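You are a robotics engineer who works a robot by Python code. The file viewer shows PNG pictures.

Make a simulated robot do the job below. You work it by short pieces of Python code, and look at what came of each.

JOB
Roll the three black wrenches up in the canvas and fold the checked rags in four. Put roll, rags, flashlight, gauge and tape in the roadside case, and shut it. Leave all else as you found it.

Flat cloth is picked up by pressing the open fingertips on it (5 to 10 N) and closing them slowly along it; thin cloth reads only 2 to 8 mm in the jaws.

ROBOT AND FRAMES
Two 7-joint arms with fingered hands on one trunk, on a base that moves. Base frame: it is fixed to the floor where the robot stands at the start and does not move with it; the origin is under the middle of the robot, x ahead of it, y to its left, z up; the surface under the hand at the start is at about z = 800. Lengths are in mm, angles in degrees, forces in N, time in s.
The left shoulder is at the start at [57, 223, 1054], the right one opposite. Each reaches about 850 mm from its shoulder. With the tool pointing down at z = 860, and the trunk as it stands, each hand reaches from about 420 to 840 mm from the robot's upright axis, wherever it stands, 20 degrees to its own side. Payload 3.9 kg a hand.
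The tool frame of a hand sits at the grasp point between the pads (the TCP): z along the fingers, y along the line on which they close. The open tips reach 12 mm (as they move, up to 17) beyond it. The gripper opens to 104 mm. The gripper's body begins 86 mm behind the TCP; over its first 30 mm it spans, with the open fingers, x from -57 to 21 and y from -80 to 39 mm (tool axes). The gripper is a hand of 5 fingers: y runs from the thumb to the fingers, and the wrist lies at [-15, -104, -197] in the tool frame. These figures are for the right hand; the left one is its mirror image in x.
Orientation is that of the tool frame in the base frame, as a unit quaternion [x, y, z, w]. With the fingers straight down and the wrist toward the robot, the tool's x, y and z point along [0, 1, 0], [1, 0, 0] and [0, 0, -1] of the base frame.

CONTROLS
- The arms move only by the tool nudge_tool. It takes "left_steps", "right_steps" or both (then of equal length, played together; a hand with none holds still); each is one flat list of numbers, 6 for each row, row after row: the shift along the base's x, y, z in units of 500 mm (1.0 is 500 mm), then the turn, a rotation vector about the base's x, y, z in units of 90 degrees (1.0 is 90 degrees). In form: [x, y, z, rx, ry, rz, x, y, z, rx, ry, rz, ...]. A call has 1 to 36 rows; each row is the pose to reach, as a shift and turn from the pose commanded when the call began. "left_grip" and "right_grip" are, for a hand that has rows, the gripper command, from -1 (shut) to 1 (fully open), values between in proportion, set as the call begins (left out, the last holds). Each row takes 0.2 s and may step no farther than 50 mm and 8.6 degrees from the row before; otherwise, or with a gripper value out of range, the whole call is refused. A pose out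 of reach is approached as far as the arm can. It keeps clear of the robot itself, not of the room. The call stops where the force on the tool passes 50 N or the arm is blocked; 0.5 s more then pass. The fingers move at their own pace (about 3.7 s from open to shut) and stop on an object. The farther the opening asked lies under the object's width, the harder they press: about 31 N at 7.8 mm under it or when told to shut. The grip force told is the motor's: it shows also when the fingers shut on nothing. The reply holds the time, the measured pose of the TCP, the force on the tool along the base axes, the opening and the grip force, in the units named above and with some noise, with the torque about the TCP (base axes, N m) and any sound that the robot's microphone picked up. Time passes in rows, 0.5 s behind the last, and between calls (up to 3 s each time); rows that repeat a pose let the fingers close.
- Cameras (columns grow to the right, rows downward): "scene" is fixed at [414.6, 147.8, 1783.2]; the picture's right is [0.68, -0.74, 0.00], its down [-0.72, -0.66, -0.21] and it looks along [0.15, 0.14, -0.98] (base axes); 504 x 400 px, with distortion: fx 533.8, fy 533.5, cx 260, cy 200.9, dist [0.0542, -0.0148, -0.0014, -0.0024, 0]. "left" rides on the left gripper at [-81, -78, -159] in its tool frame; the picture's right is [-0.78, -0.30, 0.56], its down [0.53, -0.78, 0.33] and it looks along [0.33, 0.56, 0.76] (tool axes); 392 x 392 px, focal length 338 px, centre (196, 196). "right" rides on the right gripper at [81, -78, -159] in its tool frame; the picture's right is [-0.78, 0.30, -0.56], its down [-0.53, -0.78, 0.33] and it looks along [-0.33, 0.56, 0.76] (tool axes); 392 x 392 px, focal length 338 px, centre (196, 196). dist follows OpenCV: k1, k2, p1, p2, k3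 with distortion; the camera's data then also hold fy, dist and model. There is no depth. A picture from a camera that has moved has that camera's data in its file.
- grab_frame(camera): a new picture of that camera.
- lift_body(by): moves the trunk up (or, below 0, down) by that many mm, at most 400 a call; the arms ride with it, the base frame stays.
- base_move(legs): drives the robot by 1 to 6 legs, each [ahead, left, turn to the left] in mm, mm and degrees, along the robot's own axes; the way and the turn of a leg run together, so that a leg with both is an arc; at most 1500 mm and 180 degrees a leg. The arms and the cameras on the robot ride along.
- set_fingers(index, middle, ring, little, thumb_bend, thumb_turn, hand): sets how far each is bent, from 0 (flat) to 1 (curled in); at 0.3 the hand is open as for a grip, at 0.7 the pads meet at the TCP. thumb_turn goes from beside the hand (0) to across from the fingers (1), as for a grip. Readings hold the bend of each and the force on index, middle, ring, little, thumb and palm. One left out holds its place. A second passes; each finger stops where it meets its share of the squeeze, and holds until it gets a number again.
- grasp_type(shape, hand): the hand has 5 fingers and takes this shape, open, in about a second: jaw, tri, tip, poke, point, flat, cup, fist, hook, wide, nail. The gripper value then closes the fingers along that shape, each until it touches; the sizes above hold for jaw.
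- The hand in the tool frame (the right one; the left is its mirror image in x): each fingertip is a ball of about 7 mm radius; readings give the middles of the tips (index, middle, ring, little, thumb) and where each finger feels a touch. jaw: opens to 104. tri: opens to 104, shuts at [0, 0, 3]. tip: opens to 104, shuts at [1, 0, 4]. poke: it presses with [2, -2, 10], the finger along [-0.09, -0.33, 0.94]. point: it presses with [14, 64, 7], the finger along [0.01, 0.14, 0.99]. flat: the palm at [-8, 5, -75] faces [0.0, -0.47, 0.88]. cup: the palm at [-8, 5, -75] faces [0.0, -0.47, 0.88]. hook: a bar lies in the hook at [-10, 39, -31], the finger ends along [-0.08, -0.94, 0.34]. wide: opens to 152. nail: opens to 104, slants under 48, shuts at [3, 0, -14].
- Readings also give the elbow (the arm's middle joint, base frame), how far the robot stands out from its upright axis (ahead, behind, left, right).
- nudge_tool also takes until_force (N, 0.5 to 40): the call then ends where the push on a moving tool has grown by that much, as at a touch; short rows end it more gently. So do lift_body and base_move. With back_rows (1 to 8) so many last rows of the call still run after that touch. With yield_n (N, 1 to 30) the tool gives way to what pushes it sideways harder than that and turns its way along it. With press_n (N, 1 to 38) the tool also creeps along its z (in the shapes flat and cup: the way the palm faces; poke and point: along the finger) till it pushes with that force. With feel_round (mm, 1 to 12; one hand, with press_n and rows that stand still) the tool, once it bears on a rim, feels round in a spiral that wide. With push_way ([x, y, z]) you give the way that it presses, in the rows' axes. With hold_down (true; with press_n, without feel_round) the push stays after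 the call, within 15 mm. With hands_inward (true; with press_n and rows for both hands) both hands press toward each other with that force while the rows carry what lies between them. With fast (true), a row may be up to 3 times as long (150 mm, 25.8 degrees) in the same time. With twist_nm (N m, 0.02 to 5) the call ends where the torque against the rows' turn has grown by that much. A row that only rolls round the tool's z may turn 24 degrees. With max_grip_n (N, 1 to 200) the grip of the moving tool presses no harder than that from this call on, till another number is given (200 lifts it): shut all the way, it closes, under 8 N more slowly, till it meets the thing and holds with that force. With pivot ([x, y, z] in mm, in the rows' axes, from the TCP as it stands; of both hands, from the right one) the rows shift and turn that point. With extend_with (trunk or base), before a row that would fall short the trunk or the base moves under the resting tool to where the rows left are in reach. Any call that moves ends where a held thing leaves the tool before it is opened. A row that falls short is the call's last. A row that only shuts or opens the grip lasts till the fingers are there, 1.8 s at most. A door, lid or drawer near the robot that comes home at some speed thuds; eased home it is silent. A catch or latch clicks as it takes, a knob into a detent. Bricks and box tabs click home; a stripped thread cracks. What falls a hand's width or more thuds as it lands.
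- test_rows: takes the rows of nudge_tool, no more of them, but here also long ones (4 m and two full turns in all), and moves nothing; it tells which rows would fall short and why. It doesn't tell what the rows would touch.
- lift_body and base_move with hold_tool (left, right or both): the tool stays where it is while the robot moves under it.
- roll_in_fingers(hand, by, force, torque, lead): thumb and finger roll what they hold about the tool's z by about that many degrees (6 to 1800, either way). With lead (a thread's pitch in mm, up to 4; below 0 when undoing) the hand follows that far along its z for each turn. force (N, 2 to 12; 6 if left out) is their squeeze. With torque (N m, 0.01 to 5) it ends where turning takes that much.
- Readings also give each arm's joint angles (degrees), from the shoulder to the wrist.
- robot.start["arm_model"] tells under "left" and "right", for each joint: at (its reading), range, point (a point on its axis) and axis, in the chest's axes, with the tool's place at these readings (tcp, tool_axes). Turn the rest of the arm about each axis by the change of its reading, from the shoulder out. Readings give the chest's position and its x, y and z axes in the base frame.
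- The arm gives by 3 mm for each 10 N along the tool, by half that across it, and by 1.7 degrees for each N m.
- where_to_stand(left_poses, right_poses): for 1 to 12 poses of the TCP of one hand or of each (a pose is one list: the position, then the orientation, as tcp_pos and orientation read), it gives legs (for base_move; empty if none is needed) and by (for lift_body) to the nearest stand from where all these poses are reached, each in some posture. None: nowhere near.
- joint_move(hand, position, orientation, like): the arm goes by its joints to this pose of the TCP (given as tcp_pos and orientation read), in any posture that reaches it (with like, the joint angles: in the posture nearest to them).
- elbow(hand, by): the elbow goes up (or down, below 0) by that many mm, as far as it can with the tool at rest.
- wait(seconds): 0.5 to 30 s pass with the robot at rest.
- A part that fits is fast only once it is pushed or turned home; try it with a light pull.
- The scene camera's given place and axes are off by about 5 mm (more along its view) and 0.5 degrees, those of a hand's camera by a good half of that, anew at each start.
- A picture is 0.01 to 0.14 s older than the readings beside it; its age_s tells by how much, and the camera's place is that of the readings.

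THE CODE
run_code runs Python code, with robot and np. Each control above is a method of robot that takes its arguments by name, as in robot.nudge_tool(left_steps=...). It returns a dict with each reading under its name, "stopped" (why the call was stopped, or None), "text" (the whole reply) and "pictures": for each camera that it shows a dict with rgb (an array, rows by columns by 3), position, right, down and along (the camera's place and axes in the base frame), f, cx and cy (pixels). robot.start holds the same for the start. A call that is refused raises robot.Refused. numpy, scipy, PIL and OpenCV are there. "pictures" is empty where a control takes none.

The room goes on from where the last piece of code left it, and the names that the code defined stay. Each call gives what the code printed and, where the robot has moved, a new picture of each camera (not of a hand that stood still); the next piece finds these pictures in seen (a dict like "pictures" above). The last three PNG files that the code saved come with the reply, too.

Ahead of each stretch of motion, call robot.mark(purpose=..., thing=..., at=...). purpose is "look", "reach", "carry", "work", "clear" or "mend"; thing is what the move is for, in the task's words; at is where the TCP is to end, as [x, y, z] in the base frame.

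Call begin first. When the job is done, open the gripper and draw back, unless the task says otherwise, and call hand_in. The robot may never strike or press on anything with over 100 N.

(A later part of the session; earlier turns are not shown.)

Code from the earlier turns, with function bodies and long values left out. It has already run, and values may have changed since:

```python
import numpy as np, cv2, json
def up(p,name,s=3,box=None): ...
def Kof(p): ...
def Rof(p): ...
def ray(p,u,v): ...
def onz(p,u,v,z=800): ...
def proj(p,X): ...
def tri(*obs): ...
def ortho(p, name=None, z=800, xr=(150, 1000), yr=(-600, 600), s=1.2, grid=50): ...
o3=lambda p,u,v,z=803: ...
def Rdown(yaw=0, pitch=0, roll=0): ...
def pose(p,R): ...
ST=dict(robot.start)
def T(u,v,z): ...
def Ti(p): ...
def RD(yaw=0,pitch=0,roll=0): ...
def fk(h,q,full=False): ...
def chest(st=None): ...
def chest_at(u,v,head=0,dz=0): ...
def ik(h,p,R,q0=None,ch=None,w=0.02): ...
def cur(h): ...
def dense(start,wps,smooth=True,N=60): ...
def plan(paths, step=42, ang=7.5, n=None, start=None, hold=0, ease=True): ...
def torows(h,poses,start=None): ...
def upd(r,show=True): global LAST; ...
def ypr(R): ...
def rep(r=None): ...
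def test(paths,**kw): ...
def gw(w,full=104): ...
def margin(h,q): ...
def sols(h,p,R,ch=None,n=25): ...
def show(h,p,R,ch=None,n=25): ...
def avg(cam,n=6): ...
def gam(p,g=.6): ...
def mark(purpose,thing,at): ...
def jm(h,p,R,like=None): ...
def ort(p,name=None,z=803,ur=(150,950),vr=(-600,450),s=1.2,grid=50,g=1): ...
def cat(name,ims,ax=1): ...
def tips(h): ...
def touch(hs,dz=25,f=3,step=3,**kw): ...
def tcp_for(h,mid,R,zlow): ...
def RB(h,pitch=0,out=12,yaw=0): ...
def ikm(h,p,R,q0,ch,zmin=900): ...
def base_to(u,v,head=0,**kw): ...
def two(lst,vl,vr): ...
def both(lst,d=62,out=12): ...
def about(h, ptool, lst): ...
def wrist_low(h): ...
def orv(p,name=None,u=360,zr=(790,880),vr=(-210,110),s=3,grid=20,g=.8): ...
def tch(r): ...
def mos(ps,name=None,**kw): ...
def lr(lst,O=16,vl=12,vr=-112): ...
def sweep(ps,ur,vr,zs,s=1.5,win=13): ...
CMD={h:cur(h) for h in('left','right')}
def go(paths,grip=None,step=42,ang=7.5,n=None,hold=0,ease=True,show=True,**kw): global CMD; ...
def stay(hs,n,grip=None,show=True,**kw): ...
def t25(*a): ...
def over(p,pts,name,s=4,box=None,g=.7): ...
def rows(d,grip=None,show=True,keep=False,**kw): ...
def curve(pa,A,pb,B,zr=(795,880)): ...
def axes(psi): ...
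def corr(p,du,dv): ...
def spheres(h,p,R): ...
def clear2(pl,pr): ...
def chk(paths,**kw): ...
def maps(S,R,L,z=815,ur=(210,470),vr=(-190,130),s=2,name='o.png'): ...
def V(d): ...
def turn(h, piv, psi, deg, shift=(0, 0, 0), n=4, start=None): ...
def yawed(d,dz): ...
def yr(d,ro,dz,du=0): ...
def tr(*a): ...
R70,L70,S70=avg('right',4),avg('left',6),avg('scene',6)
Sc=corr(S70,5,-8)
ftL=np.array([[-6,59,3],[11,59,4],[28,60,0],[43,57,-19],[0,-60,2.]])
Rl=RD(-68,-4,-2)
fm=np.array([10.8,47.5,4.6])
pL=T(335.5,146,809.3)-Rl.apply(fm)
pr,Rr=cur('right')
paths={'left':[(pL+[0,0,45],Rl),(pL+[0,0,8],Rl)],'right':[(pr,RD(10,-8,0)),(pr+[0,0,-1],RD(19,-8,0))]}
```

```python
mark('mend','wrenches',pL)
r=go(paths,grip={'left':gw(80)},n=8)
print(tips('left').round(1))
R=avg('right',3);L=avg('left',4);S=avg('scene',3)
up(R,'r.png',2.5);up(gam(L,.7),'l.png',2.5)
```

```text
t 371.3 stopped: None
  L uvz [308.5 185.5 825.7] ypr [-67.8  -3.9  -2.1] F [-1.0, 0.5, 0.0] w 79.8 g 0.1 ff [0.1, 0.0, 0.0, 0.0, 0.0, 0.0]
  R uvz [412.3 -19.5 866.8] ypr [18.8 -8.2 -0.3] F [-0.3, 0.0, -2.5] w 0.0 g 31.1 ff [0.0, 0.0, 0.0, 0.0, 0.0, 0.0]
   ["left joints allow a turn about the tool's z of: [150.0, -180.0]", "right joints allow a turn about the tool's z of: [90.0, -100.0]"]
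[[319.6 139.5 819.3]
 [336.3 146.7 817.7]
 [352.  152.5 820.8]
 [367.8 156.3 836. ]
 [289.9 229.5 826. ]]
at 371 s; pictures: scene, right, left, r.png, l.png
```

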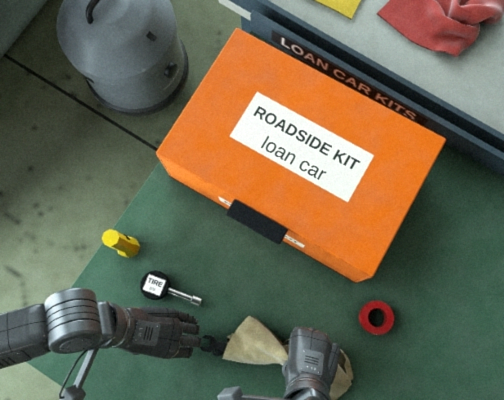

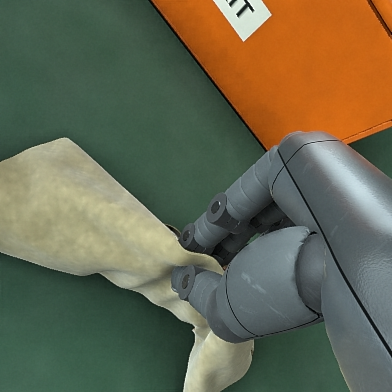

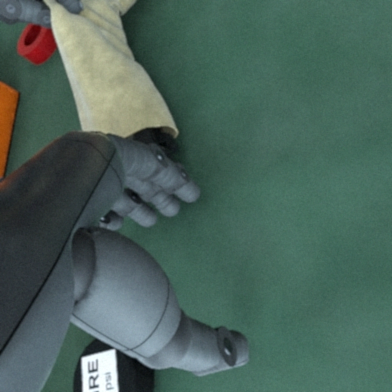

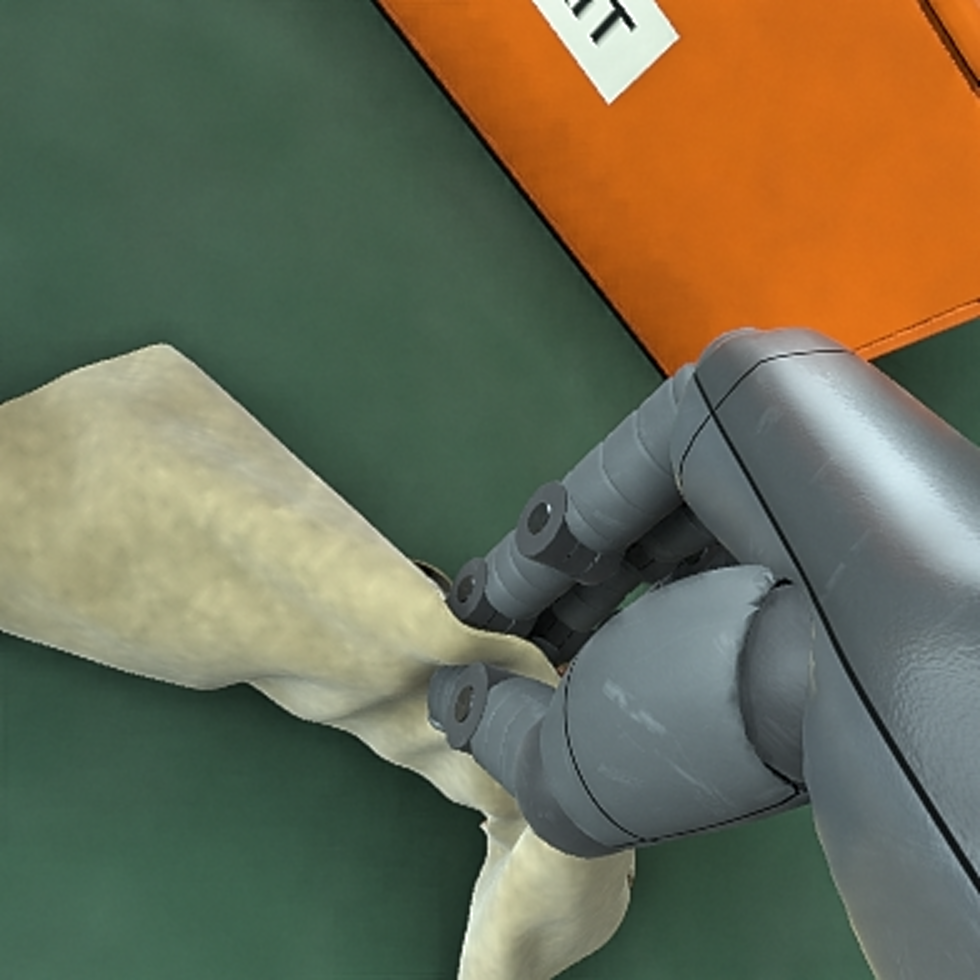

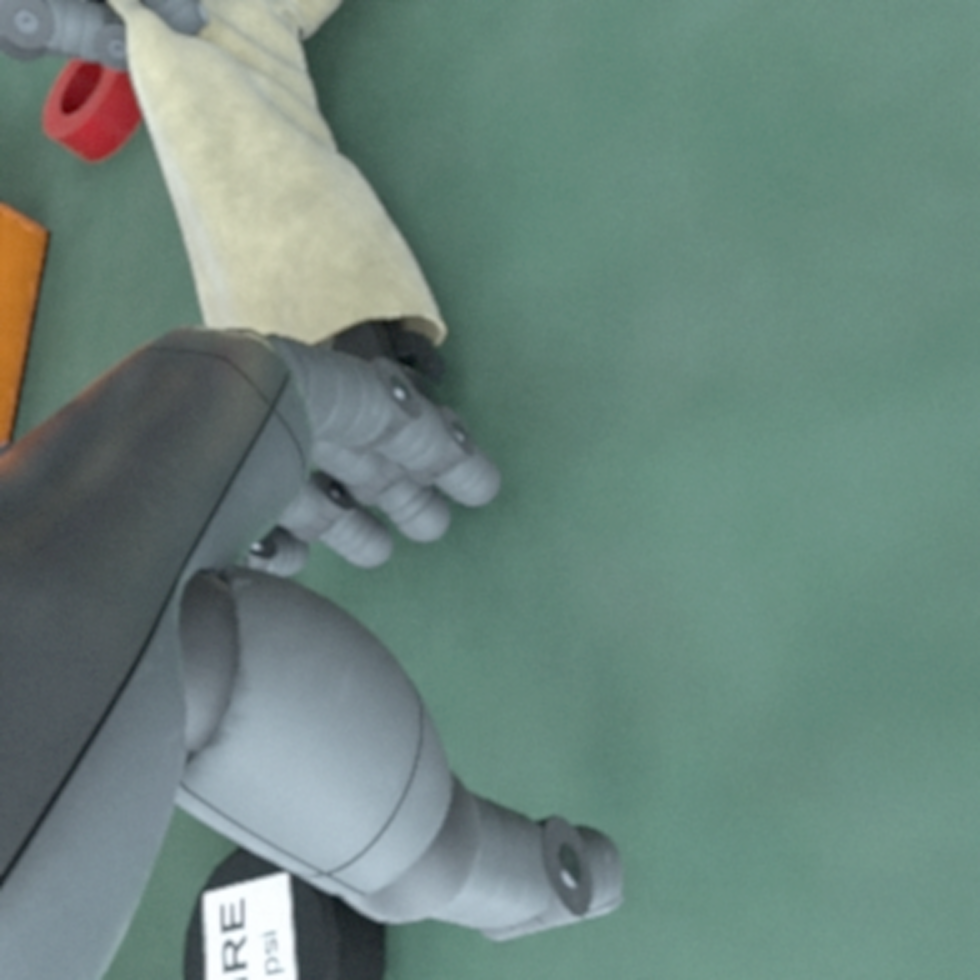

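```python
def lp(u,v,z,yaw):
    R_=RD(yaw,-4,-2);return (T(u,v,z)-R_.apply(np.array([10.8,47.0,4.6])),R_)
L_=[lp(336.5,144,812,-68),lp(338,139,809.3,-69),lp(340,132,809.3,-70),lp(342,125,809.3,-71),lp(344,118,809.3,-72),lp(346,111,809.3,-73),lp(348,104,809.3,-73),lp(350,97,809.3,-73),lp(350,97,809.3,-73)]
R_=[(T(u,-20,866),RD(y,-8,0)) for u,y in zip((408,403,398,394,391,390,390,390,390),(18,16,14,13,12,12,12,12,12))]
mark('mend','wrenches',L_[-1][0])
r=rows({'left':L_,'right':R_})
print(tips('left').round(1))
R=avg('right',3);L=avg('left',4);S=avg('scene',3)
up(R,'r.png',2.5);up(gam(L,.7),'l.png',2.5);up(gam(S,.7),'s.png',4,(170,280,400,400))
```

```text
t 373.6 stopped: None
  L uvz [325.9 138.8 817.4] ypr [-73.   -4.   -1.8] F [-1.5, 2.4, 1.0] w 79.4 g 0.1 ff [0.0, 2.9, 1.2, 0.0, 0.0, 0.0]
  R uvz [389.5 -20.9 865.6] ypr [12.2 -8.1  0.2] F [0.3, -1.2, -3.0] w 0.0 g 30.9 ff [0.0, 0.0, 0.0, 0.1, 0.0, 0.0]
   ["left joints allow a turn about the tool's z of: [150.0, -160.0]", "right joints allow a turn about the tool's z of: [100.0, -120.0]"]
[[332.7  92.  811. ]
 [349.8  97.8 810.6]
 [365.6 100.2 812.9]
 [382.1 104.3 828. ]
 [311.3 184.3 817.7]]
at 374 s; pictures: scene, right, left, r.png, l.png, s.png
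```

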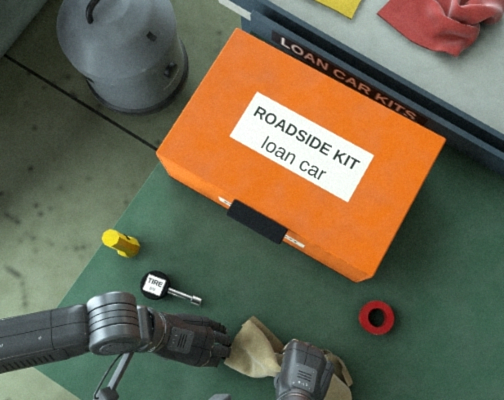

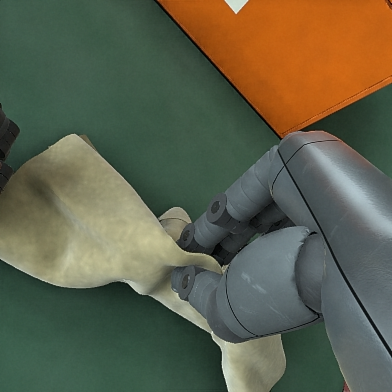

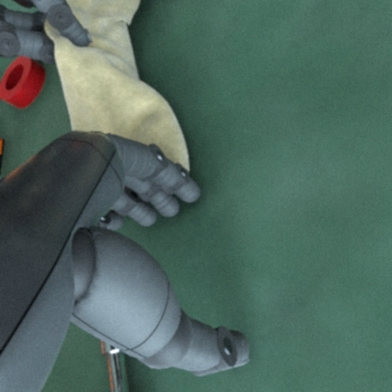

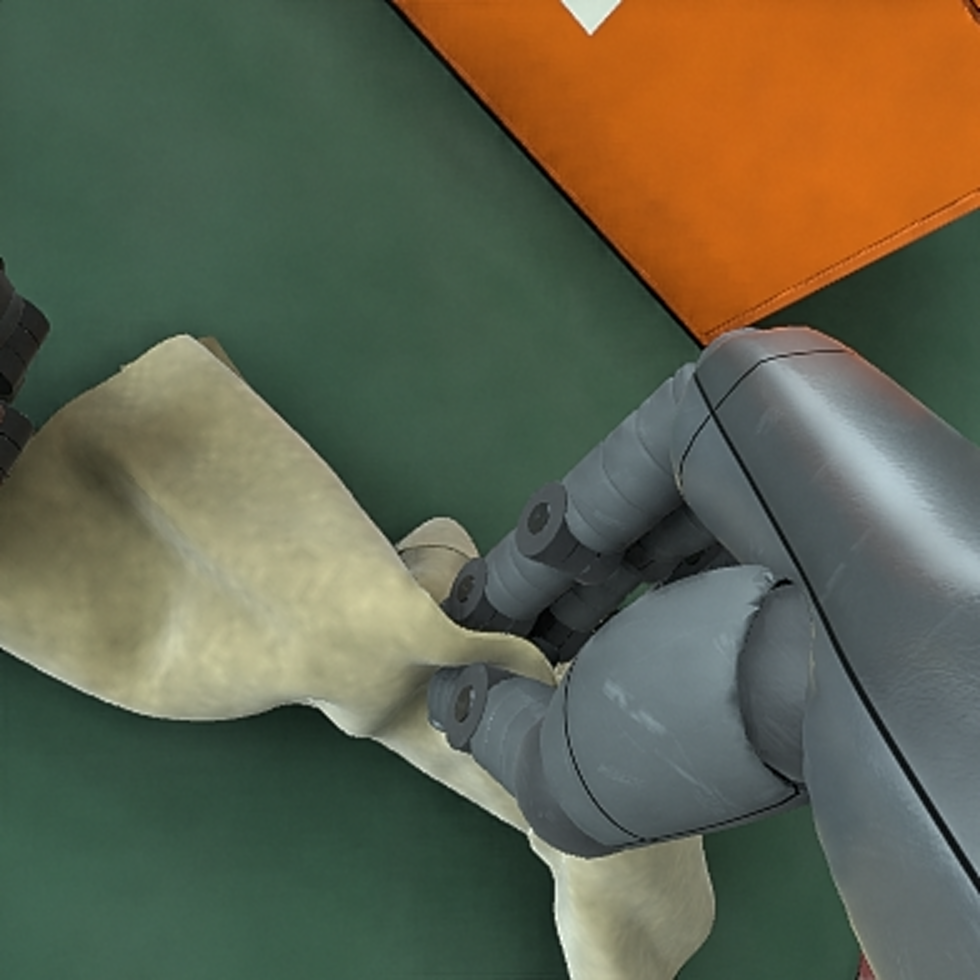

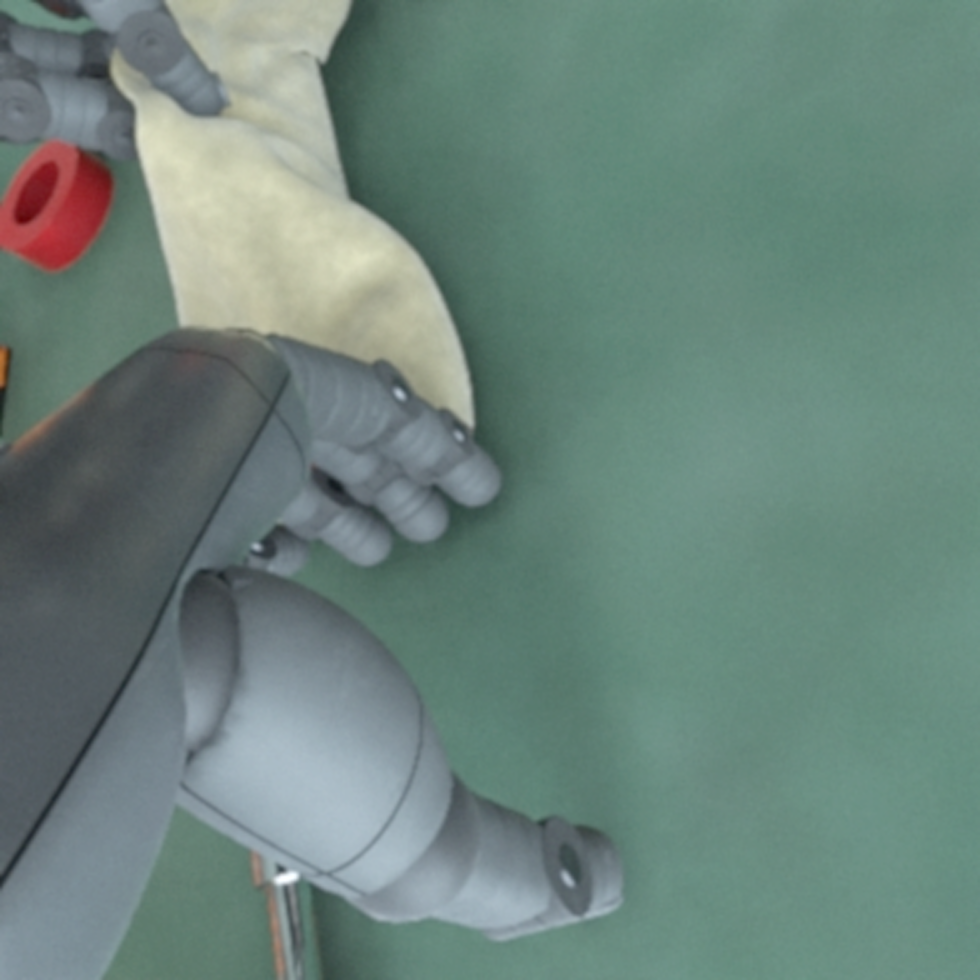

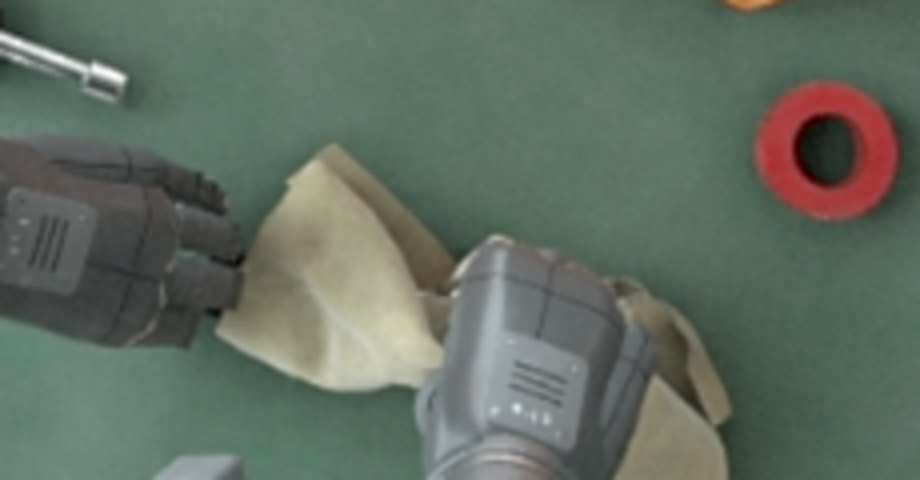

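```python
L_=[lp(351.5,91,809.6,-74),lp(353,85,809.8,-75),lp(354.5,79,810,-75),lp(355.5,75,810,-75),lp(355.5,75,810,-75)]
r=rows({'left':L_},keep=True)
print(tips('left').round(1))
R=avg('right',3);L=avg('left',4);S=avg('scene',3)
up(R,'r.png',2.5);up(gam(L,.7),'l.png',2.5);up(gam(S,.7),'s.png',4,(170,280,400,400))
```

```text
t 374.9 stopped: None
  L uvz [332.7 117.4 818.7] ypr [-75.1  -4.   -2. ] F [-1.7, 2.6, 1.5] w 80.2 g 0.0 ff [0.1, 4.1, 0.6, 0.0, 0.0, 0.0]
  R uvz [389.5 -20.9 865.3] ypr [12.2 -8.1  0.2] F [0.5, -1.6, -3.7] w 0.0 g 31.6 ff [0.0, 0.0, 0.0, 0.0, 0.0, 0.0]
   ["left joints allow a turn about the tool's z of: [140.0, -140.0]"]
[[337.8  70.4 812.3]
 [355.4  74.9 811.5]
 [371.4  79.1 814.7]
 [387.7  80.9 829. ]
 [319.8 163.5 819. ]]
at 375 s; pictures: scene, left, r.png, l.png, s.png
```

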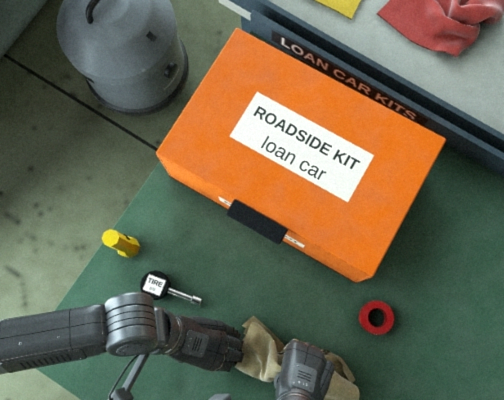

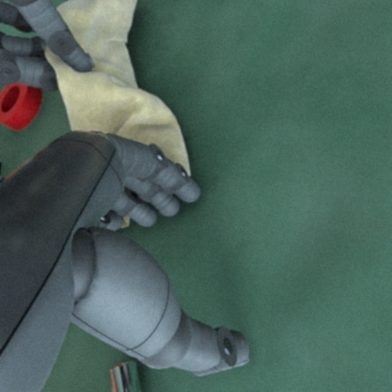

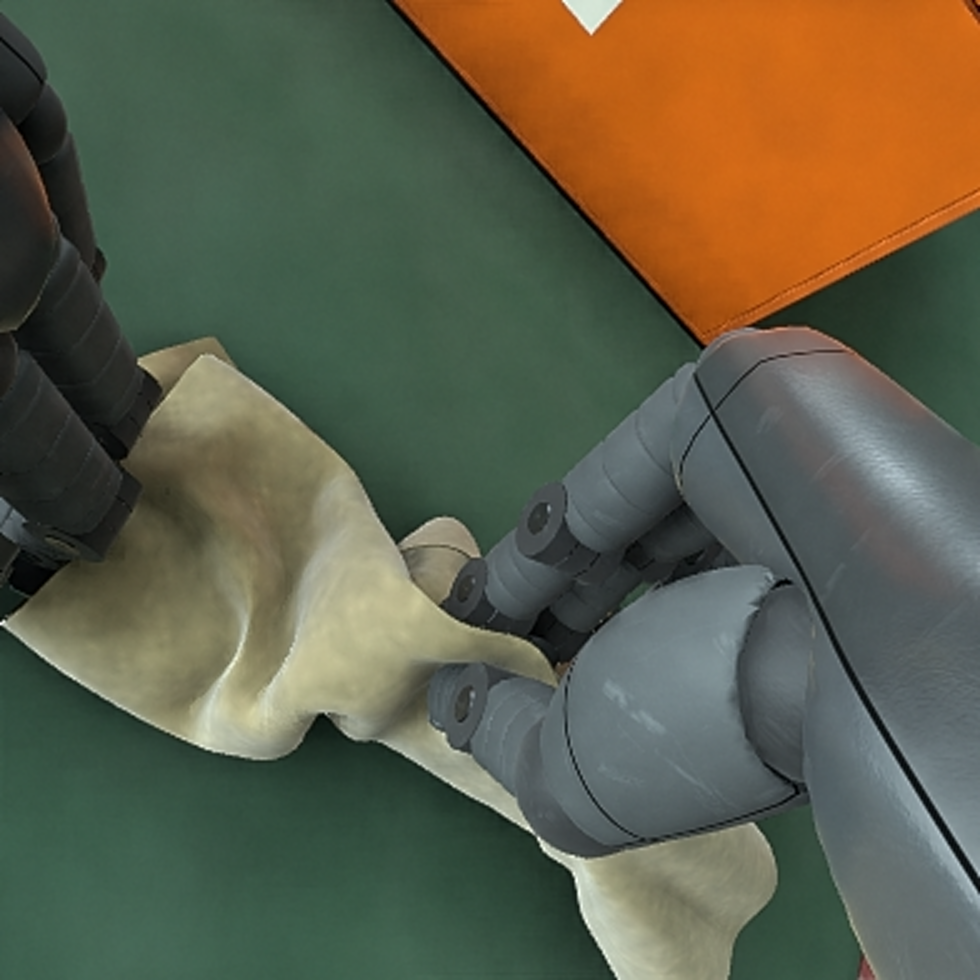

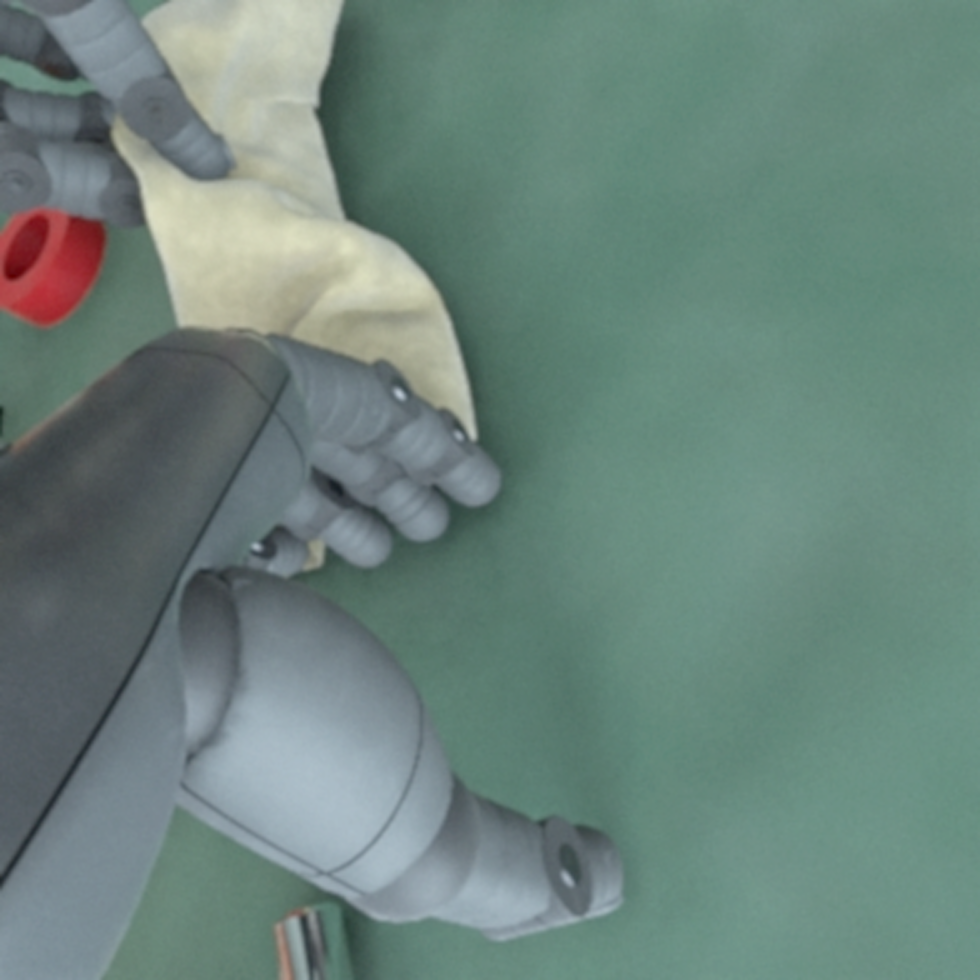

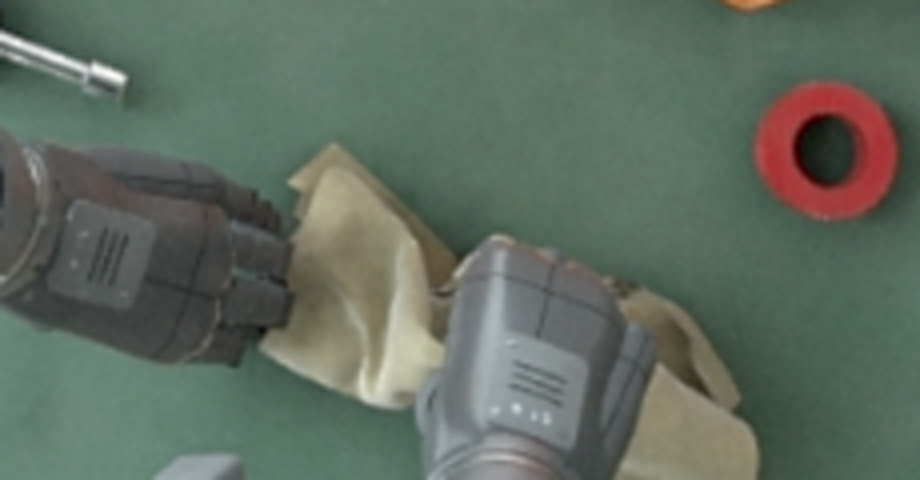

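```python
mark('work','canvas roll',T(352,-37,828))
pl_,Rl_=CMD['left']
R_=[(T(388,-24,860),RD(12,-5,0)),(T(385,-28,854),RD(12,-2,0)),(T(379,-31,848),RD(12,2,0)),(T(372,-33,843),RD(12,6,0)),(T(365,-35,838),RD(12,10,0)),(T(358,-36,833),RD(12,14,0)),(T(353,-37,829),RD(12,18,0)),(T(351,-37,827),RD(12,20,0)),(T(351,-37,827),RD(12,20,0)),(T(351,-37,827),RD(12,20,0))]
bk=lambda d,z:(pl_+V(np.array([-0.2*d,d,z])),Rl_)
L_=[bk(0,0),bk(0,0),bk(0,0),bk(4,1),bk(14,3),bk(28,10),bk(42,24),bk(54,42),bk(60,58),bk(62,66)]
print([clear2(a,b) for a,b in zip(L_,R_)])
print(robot.test_rows(left_steps=torows('left',L_,CMD['left']),right_steps=torows('right',R_,CMD['right']))['text'][:200])
```

```text
[(75, 71), (76, 75), (79, 75), (87, 78), (101, 88), (116, 102), (126, 117), (132, 131), (134, 139), (135, 143)]
every row is in reach
left fingertips at the last pose, as now bent (base frame): [[297.0, 189.0, 877.0], [313.0, 196.0, 876.0], [328.0, 203.0, 880.0], [343.0, 208.0, 894.0], [263.0, 277.0, 885.0]]
ri
at 375 s; pictures: scene
```

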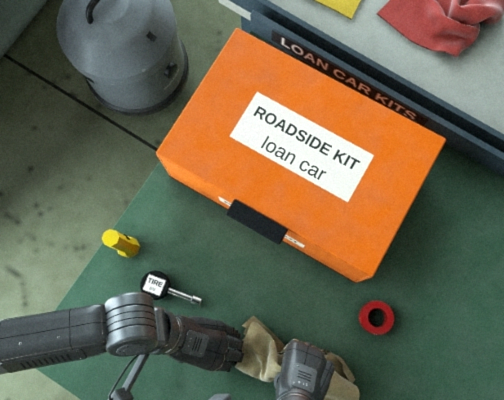

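```python
r=rows({'left':L_,'right':R_},keep=True)
print(tips('right').round(1))
R=avg('right',3);L=avg('left',5);S=avg('scene',4)
up(R,'r.png',2.5);up(gam(L,.7),'l.png',4.5,(90,0,290,200));up(gam(S,.7),'s.png',4,(170,280,400,400))
```

```text
t 377.4 stopped: None
  L uvz [320.2 179.3 884.3] ypr [-75.3  -4.2  -2. ] F [-0.6, 0.8, -0.1] w 80.4 g 0.0 ff [0.0, 0.1, 0.0, 0.0, 0.0, 0.0]
  R uvz [350.2 -37.2 827.9] ypr [12.  19.8  0.1] F [0.5, 0.1, 2.5] w 0.0 g 31.1 ff [0.0, 0.0, 0.1, 0.0, 0.0, 0.0]
   ["left joints allow a turn about the tool's z of: [140.0, -210.0]", "right joints allow a turn about the tool's z of: [90.0, -80.0]"]
[[350.4 -29.  825.1]
 [352.8 -46.5 824. ]
 [355.6 -64.  830.2]
 [357.3 -79.9 839.7]
 [341.7 -39.1 823.2]]
at 377 s; pictures: scene, right, left, r.png, l.png, s.png
```

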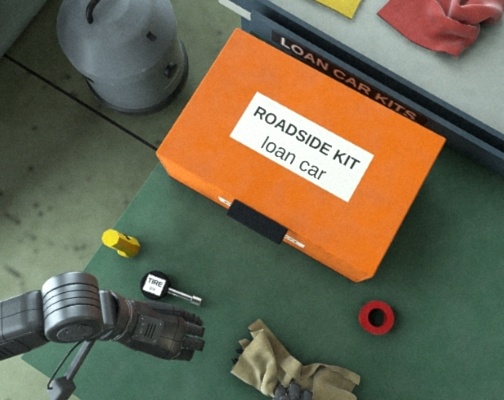

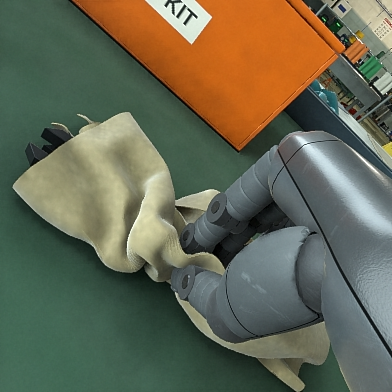

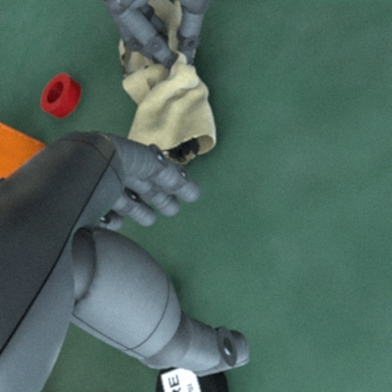

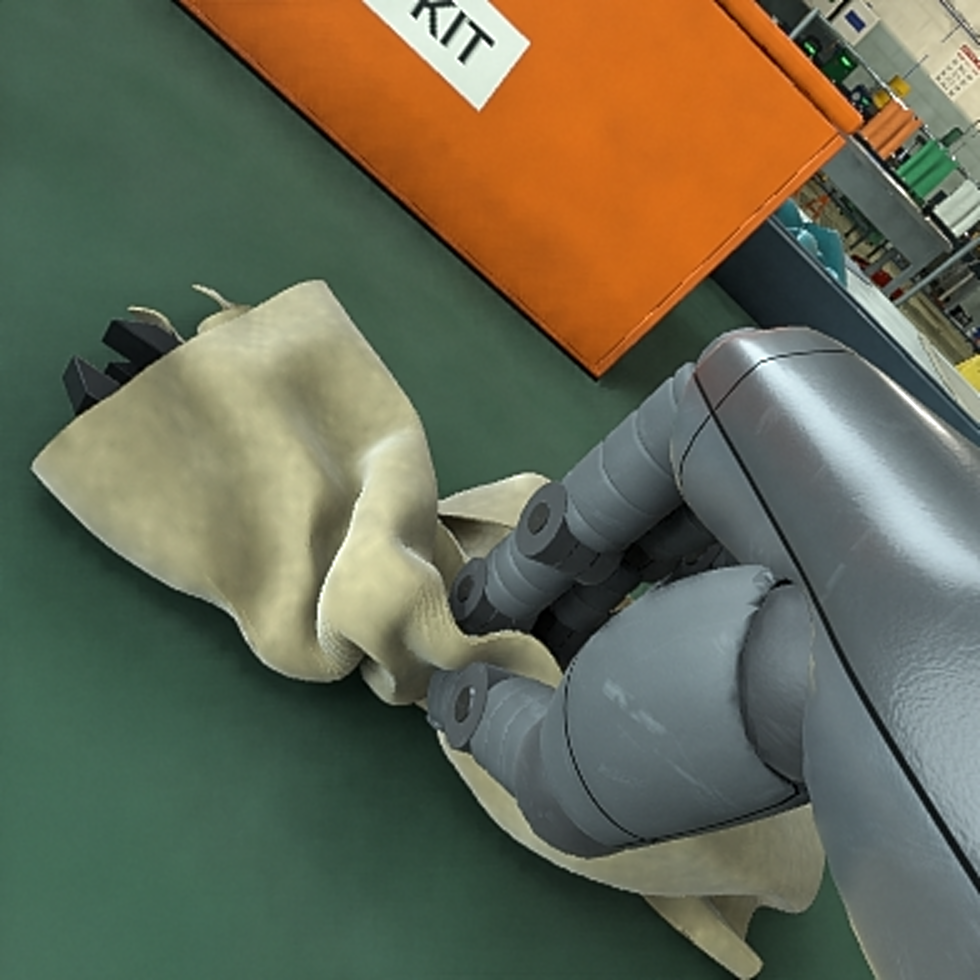

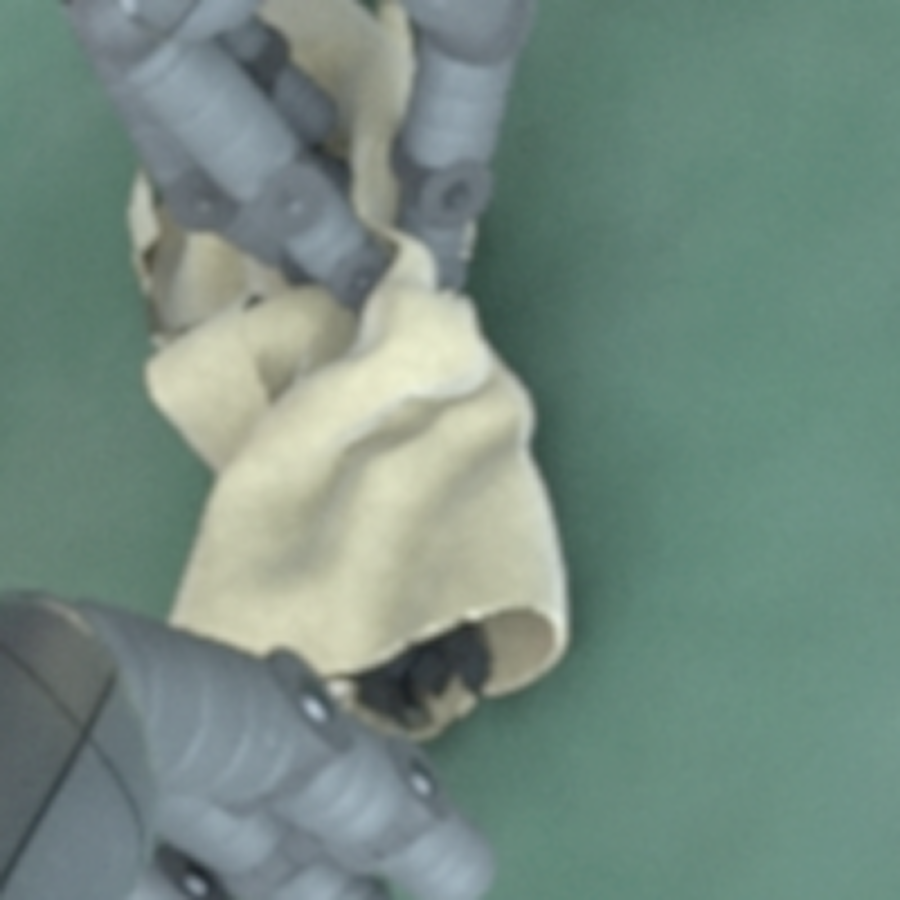

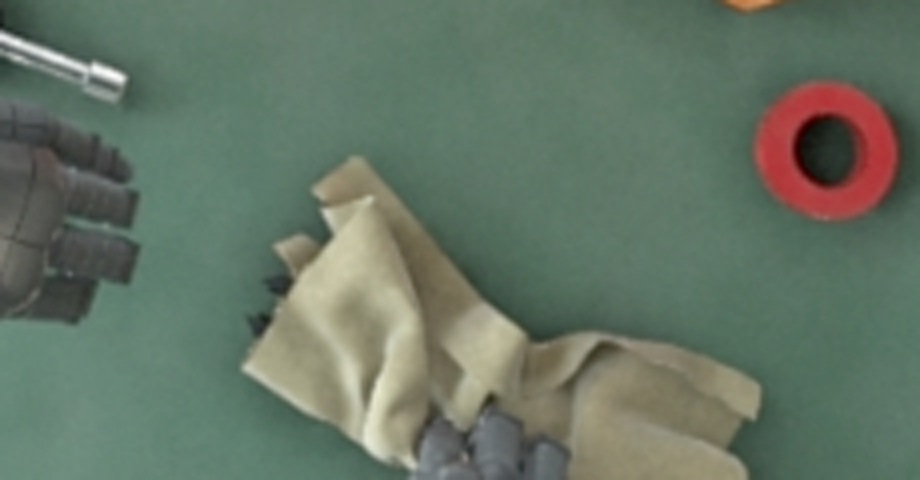

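```python
pr,Rr=cur('right')
tgt=(T(345,-125,900),RD(20,0,6))
mark('clear','canvas roll',tgt[0])
r=rows({'right':[(pr+[0,0,z],Rr) for z in (0,1,2,4)]},grip={'right':gw(38)},keep=True,show=False)
r=go({'right':[(pr+V(np.array([-4,-4,42])),RD(13,14,1)),tgt]},step=28)
R71,L71,S71=avg('right',4),avg('left',6),avg('scene',6)
up(R71,'r.png',2.5);up(gam(L71,.7),'l.png',4.5,(90,0,290,200))
maps(S71,R71,L71,z=812,ur=(290,480),vr=(-190,120),s=1.6,name='o2.png')
```

```text
t 380.6 stopped: None
  L uvz [320.3 179.  884. ] ypr [-75.3  -4.2  -2. ] F [-0.7, 1.0, -0.2] w 80.4 g 0.1 ff [0.0, 0.1, 0.0, 0.0, 0.0, 0.1]
  R uvz [ 345.2 -125.   900.4] ypr [19.8  0.1  6.1] F [-0.2, -0.1, 0.1] w 37.4 g 0.0 ff [0.0, 0.0, 0.0, 0.1, 0.0, 0.0]
   ["right joints allow a turn about the tool's z of: [160.0, -200.0]"]
at 381 s; pictures: scene, right, r.png, l.png, o2.png
```

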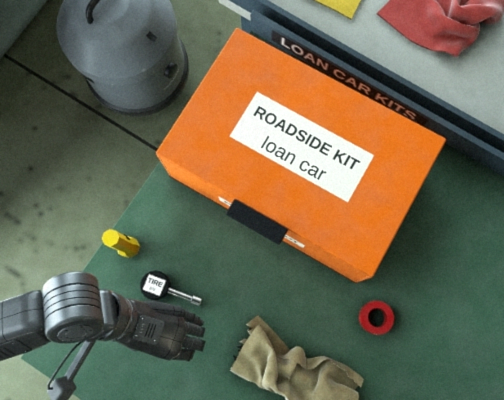

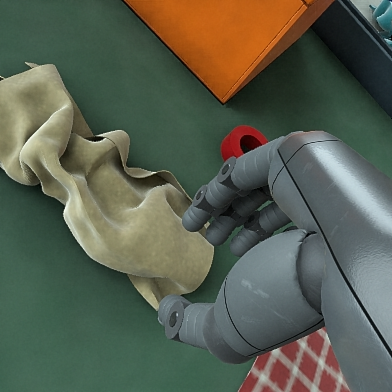

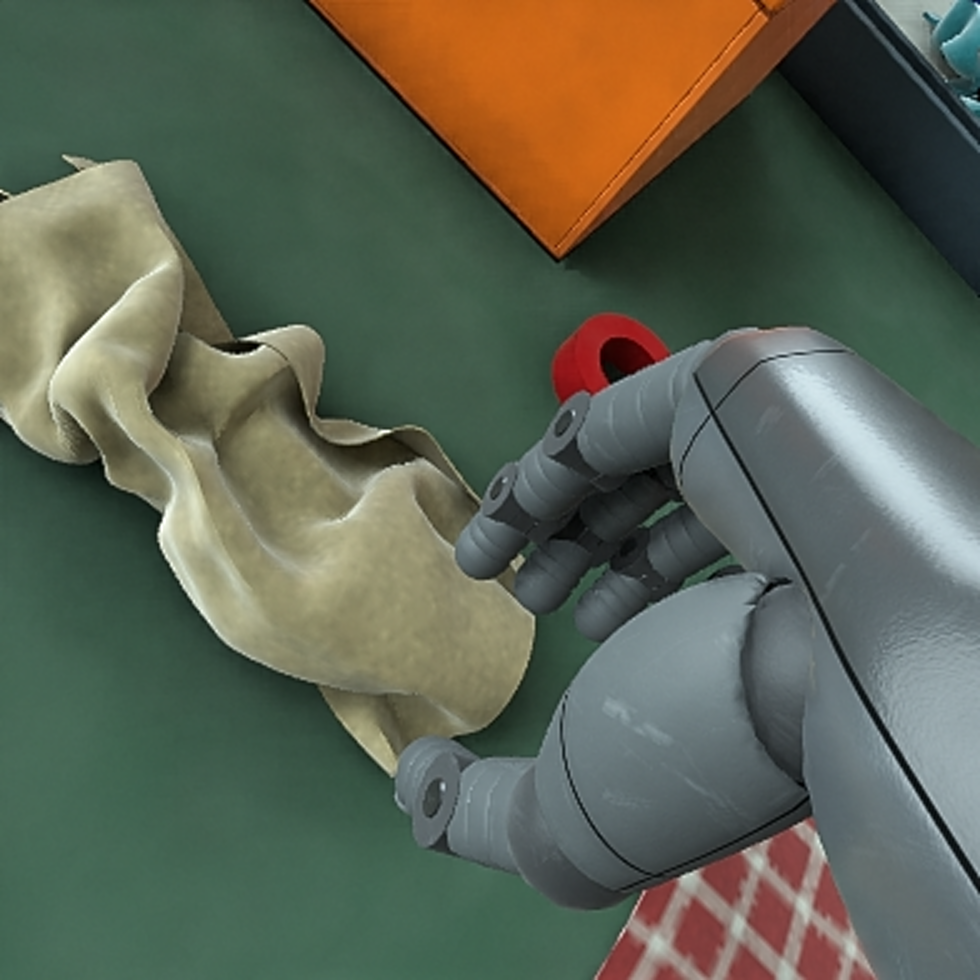

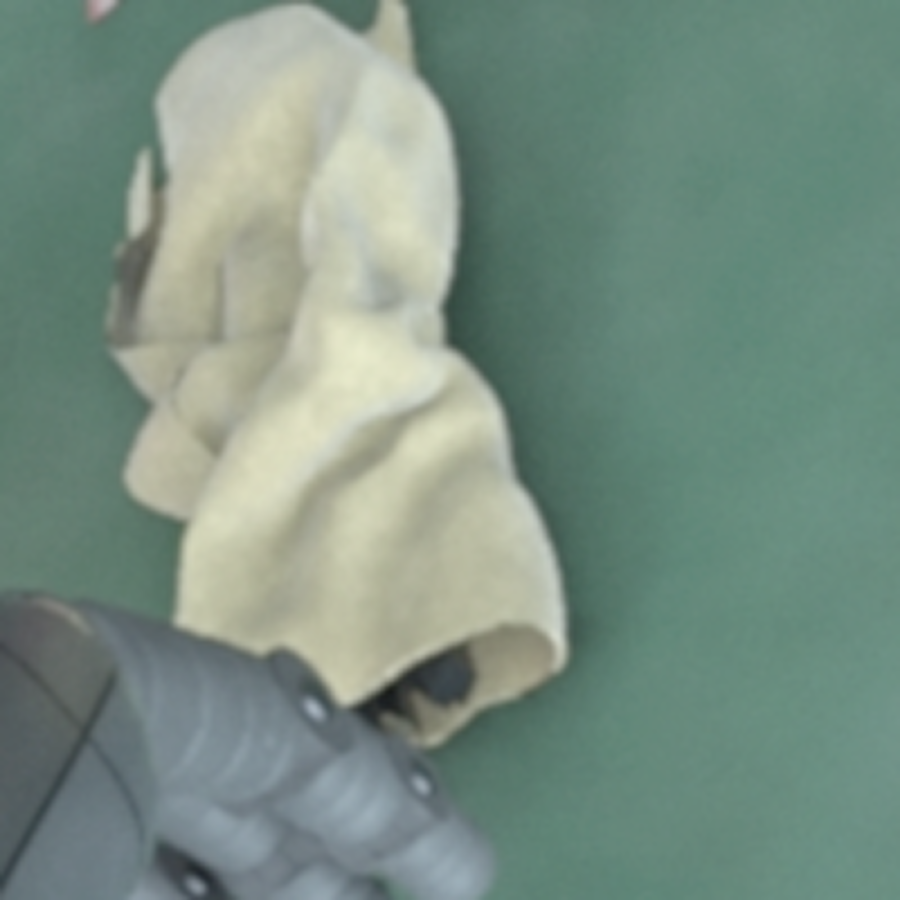

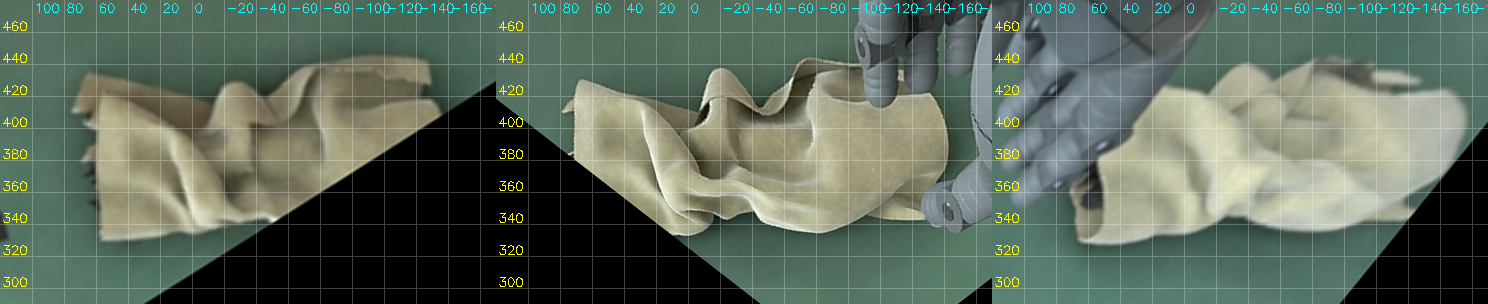

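```python
up(gam(S71,.7),'s.png',7,(220,305,375,400))
up(gam(R71,.8),'r.png',4.5,(0,50,230,320))
cat('o2.png',[ort(corr(S71,5,-8),None,z=806,ur=(320,470),vr=(-170,100),s=3.5,g=.7,grid=20),ort(R71,None,z=806,ur=(320,470),vr=(-170,100),s=3.5,g=.7,grid=20)],0)
```

```text
at 381 s; pictures: s.png, r.png, o2.png
```

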